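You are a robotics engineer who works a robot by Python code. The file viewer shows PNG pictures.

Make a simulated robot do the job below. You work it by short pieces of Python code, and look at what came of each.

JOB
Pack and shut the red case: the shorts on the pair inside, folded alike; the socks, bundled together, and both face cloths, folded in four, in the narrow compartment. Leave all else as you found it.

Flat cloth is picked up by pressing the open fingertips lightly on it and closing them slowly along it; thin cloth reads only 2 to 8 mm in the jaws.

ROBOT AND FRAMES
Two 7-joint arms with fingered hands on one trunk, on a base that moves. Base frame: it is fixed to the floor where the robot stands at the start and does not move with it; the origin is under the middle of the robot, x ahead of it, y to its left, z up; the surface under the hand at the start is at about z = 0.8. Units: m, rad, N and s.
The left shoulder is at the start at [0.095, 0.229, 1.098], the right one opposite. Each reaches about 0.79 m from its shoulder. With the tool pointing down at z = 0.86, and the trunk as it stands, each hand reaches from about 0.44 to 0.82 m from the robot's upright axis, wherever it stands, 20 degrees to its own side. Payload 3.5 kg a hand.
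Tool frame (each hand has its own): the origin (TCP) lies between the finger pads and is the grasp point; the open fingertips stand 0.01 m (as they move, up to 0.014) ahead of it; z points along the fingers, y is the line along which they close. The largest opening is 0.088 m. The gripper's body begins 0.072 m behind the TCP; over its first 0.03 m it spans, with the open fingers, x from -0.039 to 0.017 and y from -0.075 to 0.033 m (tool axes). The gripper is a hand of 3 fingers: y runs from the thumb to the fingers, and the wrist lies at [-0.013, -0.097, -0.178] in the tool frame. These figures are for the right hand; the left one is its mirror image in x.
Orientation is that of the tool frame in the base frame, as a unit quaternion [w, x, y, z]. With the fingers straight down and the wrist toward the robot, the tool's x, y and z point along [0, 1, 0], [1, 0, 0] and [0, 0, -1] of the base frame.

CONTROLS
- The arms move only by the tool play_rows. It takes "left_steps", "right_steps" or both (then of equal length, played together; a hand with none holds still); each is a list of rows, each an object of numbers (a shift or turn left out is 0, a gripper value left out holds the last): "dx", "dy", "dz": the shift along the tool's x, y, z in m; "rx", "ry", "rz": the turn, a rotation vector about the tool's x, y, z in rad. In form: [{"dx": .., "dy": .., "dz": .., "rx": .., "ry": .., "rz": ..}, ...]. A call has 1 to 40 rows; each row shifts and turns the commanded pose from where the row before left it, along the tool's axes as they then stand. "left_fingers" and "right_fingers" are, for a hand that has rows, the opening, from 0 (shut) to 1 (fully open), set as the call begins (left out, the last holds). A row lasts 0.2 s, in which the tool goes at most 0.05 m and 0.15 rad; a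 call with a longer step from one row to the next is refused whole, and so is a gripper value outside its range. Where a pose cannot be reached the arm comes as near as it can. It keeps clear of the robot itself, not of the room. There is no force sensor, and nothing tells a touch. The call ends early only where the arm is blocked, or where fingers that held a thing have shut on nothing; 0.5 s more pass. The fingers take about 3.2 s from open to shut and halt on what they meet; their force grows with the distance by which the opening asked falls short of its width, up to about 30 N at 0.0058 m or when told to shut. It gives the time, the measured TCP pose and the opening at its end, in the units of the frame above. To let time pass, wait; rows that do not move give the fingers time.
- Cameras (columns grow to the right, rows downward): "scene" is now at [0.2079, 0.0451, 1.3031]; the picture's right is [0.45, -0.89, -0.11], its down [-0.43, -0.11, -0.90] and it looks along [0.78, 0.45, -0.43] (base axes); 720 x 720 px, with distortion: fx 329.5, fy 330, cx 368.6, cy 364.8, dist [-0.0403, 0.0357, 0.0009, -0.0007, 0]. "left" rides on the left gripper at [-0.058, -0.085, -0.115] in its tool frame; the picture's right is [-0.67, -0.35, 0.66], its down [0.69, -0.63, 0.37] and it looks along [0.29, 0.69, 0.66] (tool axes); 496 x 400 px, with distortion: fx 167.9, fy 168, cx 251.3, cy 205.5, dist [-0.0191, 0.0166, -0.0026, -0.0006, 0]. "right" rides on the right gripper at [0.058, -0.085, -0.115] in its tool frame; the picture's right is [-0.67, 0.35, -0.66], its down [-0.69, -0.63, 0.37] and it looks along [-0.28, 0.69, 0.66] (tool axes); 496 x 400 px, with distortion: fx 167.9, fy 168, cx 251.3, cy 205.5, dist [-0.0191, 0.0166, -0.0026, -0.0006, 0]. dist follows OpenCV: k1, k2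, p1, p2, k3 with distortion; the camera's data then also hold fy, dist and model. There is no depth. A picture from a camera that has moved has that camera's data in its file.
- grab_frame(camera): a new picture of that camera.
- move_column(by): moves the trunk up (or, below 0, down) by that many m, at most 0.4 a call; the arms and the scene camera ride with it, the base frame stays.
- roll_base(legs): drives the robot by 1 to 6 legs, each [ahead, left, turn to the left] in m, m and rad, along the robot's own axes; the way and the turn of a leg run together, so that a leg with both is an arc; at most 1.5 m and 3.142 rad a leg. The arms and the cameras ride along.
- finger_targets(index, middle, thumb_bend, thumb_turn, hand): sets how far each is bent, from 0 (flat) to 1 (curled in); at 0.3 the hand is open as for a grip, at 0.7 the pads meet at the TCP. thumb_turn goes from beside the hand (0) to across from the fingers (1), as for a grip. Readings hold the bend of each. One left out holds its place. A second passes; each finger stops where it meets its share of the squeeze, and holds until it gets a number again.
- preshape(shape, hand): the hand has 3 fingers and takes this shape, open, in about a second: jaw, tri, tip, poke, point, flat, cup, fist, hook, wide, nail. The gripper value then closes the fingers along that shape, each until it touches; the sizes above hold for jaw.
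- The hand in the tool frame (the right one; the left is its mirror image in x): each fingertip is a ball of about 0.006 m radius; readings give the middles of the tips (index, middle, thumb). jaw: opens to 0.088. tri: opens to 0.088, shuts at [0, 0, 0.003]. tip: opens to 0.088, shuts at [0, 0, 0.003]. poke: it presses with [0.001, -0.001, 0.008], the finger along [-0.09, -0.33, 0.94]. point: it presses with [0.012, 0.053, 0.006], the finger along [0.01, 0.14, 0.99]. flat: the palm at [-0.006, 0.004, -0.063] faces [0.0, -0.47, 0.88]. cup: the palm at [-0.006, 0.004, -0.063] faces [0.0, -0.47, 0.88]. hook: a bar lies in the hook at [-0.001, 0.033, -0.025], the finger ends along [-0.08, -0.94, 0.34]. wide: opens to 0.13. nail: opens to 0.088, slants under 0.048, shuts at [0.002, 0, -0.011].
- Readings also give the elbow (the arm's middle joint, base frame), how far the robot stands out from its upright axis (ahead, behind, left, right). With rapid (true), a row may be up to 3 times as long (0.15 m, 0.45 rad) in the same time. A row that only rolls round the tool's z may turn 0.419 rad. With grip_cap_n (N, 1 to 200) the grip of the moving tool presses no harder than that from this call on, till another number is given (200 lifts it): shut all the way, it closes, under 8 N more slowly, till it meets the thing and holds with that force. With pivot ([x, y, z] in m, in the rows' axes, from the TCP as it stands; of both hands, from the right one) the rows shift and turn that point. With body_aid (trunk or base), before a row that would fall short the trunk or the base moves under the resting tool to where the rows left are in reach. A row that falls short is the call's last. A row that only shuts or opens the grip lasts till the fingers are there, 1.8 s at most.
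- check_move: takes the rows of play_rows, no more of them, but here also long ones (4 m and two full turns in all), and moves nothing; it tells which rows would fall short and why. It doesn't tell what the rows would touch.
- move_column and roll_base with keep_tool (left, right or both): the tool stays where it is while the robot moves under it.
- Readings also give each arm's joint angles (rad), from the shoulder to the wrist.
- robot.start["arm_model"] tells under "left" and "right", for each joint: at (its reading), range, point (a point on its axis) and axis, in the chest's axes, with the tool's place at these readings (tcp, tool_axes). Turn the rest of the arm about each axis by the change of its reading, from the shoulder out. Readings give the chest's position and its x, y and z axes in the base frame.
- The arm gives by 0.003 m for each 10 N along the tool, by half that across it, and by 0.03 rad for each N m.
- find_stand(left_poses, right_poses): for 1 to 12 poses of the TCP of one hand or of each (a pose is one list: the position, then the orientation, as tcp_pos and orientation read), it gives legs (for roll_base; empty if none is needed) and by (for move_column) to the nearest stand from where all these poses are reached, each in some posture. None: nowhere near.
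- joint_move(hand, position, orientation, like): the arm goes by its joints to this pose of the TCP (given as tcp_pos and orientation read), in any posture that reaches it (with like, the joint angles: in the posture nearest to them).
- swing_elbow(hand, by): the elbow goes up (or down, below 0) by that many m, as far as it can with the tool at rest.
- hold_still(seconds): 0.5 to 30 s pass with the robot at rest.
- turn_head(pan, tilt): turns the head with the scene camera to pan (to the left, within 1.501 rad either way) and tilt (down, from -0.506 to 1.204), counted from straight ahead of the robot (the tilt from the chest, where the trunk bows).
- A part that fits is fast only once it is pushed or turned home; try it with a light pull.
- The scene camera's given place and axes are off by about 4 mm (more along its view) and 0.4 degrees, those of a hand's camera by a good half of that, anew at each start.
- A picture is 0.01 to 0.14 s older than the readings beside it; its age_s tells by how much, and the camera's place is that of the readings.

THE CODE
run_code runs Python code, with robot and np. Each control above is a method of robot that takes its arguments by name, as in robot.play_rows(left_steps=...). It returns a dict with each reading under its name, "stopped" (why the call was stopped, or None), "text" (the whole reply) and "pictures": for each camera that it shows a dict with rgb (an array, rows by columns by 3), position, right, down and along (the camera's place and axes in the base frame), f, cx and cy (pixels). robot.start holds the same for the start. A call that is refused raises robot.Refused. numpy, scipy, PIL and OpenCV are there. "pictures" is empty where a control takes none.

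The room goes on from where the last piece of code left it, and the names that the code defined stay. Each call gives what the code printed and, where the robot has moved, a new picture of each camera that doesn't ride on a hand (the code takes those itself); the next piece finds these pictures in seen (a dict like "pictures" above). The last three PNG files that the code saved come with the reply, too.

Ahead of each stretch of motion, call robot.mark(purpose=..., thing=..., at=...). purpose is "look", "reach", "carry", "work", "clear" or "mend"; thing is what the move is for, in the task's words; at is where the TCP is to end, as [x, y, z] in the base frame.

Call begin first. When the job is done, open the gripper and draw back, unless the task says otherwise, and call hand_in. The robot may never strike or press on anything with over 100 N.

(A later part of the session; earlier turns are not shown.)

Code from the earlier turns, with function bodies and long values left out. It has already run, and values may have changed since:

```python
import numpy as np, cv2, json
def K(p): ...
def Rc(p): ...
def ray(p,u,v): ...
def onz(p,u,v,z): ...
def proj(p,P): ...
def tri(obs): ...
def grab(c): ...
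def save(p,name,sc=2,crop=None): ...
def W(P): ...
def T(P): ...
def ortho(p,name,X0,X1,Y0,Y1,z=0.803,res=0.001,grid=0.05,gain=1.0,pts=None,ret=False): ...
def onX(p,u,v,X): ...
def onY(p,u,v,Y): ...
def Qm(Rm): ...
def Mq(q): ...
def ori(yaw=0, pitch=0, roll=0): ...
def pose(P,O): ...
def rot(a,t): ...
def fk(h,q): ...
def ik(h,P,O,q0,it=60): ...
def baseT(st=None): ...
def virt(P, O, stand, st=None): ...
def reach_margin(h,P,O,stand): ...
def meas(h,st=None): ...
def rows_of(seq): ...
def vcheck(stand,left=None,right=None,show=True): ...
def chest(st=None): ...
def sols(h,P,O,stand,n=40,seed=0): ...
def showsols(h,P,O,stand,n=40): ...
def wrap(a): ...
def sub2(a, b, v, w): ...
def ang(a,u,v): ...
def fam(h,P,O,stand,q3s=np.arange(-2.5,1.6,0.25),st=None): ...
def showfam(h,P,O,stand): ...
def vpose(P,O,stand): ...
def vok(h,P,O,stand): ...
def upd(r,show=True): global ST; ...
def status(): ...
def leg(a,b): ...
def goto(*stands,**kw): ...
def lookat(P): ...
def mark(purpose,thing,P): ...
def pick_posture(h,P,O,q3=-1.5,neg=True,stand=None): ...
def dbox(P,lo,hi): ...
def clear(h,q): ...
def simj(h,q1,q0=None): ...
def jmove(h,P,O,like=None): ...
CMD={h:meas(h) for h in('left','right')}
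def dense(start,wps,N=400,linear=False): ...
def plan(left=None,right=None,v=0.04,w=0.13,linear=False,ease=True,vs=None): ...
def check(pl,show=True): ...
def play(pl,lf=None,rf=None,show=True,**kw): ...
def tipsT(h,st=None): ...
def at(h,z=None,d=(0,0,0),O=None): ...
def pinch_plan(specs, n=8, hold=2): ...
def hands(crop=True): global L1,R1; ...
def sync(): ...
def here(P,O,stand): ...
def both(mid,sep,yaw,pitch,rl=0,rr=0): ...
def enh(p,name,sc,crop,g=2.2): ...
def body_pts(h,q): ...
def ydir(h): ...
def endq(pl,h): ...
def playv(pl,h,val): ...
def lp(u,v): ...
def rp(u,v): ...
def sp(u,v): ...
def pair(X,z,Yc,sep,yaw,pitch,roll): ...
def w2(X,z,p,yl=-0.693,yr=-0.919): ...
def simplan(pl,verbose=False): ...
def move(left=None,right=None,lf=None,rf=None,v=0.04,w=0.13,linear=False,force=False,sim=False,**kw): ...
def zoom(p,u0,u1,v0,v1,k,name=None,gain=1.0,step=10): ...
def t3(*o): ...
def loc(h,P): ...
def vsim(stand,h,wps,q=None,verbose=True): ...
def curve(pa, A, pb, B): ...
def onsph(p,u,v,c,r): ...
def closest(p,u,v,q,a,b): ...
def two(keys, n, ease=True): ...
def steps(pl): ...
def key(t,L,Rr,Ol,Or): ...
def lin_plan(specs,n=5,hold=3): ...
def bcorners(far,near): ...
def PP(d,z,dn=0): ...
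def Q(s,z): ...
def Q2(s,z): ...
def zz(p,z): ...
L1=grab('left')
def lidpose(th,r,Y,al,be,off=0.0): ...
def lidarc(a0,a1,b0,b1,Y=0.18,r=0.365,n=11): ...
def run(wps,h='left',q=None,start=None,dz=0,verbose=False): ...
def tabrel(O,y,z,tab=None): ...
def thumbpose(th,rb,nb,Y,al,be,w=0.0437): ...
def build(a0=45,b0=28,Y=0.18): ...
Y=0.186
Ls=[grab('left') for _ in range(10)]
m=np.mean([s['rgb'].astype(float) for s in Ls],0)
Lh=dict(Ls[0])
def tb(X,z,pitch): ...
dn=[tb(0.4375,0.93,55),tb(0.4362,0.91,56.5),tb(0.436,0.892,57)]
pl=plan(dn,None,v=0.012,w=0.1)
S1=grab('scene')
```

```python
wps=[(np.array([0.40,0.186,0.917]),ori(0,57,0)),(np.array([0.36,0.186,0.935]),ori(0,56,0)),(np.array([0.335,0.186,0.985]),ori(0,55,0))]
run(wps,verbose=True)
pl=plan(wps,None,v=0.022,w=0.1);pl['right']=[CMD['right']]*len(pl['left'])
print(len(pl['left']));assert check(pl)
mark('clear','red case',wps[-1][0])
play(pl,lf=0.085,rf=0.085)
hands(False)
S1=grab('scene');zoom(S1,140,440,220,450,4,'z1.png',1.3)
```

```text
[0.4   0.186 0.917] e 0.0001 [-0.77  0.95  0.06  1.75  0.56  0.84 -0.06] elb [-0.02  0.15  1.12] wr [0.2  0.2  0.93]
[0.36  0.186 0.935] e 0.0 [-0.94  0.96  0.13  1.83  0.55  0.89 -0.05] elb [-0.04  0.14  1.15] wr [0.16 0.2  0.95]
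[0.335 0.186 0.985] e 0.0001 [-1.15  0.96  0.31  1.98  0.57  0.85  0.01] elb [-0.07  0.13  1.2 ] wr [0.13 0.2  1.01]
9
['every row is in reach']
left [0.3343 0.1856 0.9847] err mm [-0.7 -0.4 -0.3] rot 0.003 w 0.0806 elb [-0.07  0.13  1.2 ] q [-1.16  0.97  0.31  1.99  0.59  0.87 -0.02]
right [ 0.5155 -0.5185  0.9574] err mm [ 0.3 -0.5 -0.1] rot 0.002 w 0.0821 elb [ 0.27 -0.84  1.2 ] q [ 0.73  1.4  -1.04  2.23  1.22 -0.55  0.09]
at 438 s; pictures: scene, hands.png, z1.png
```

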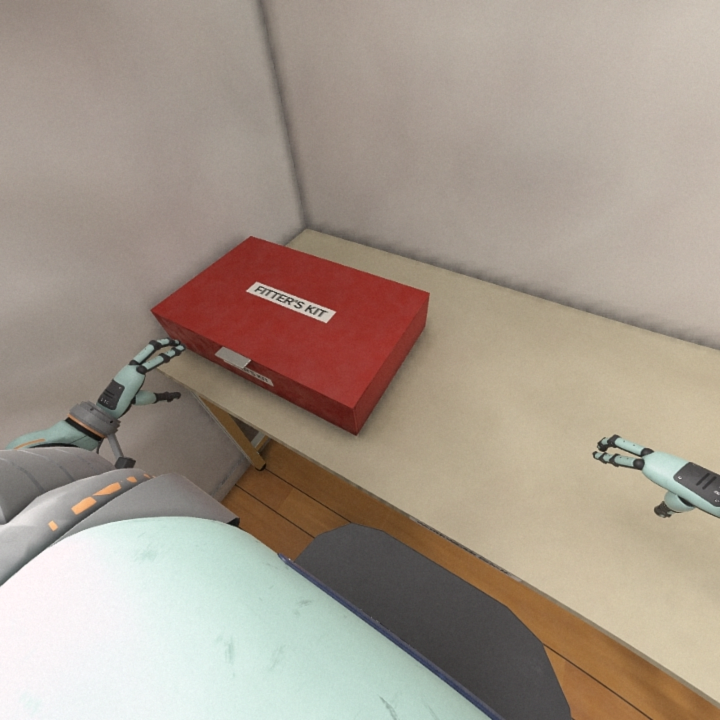

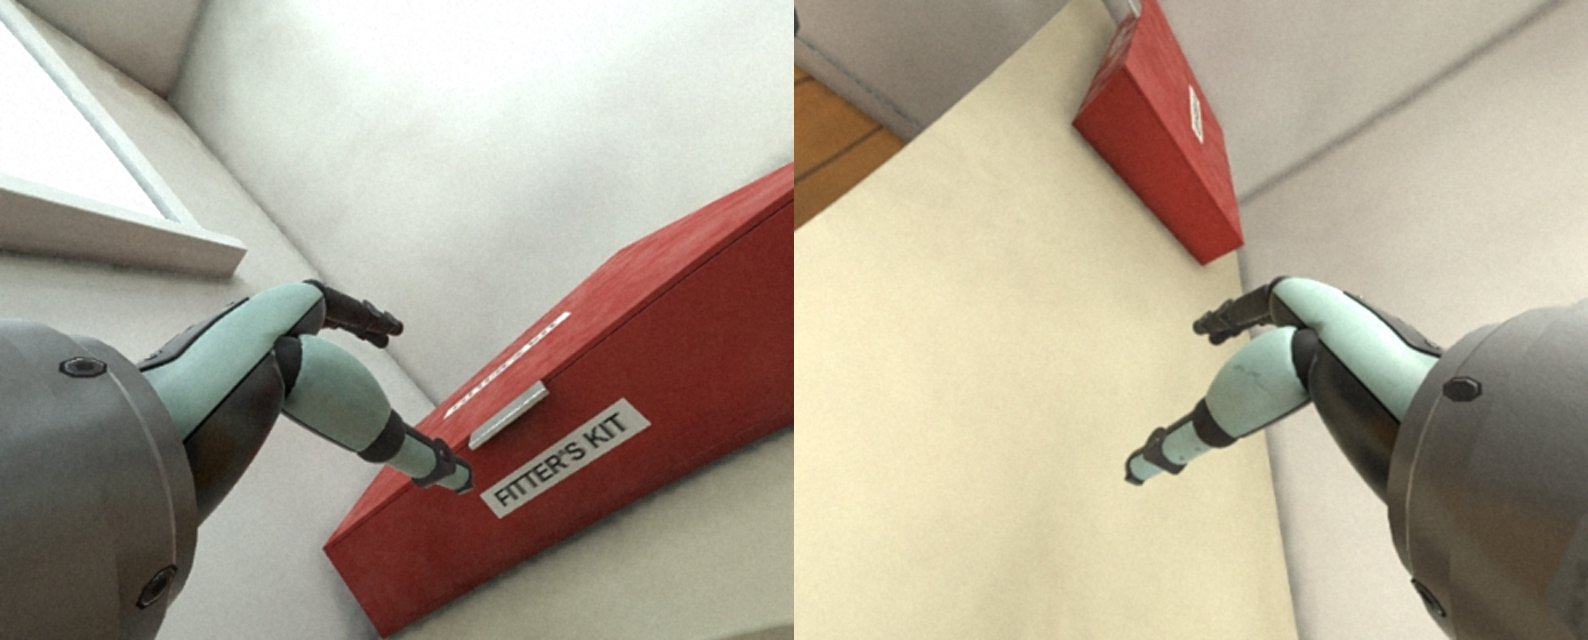

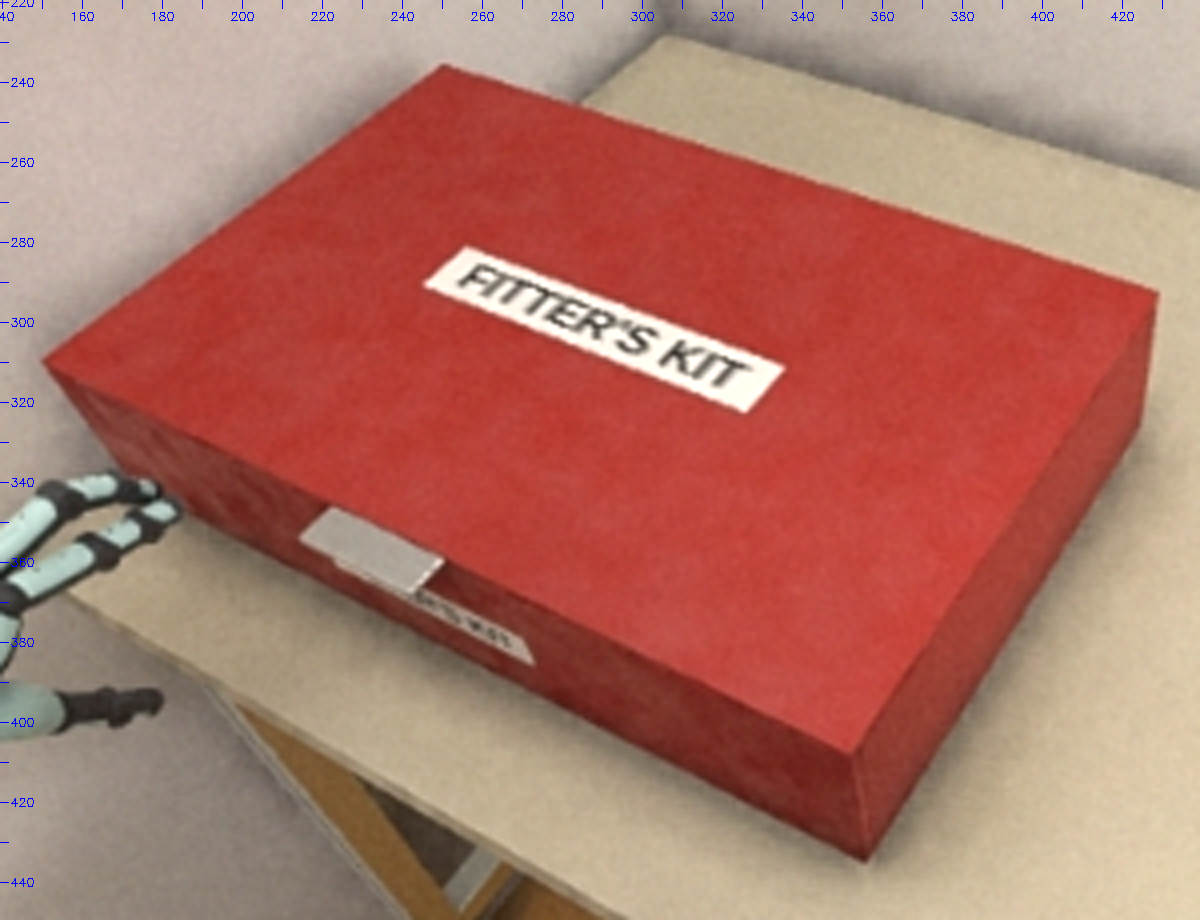

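Request:
hand_in()

```text
Handed in.
```

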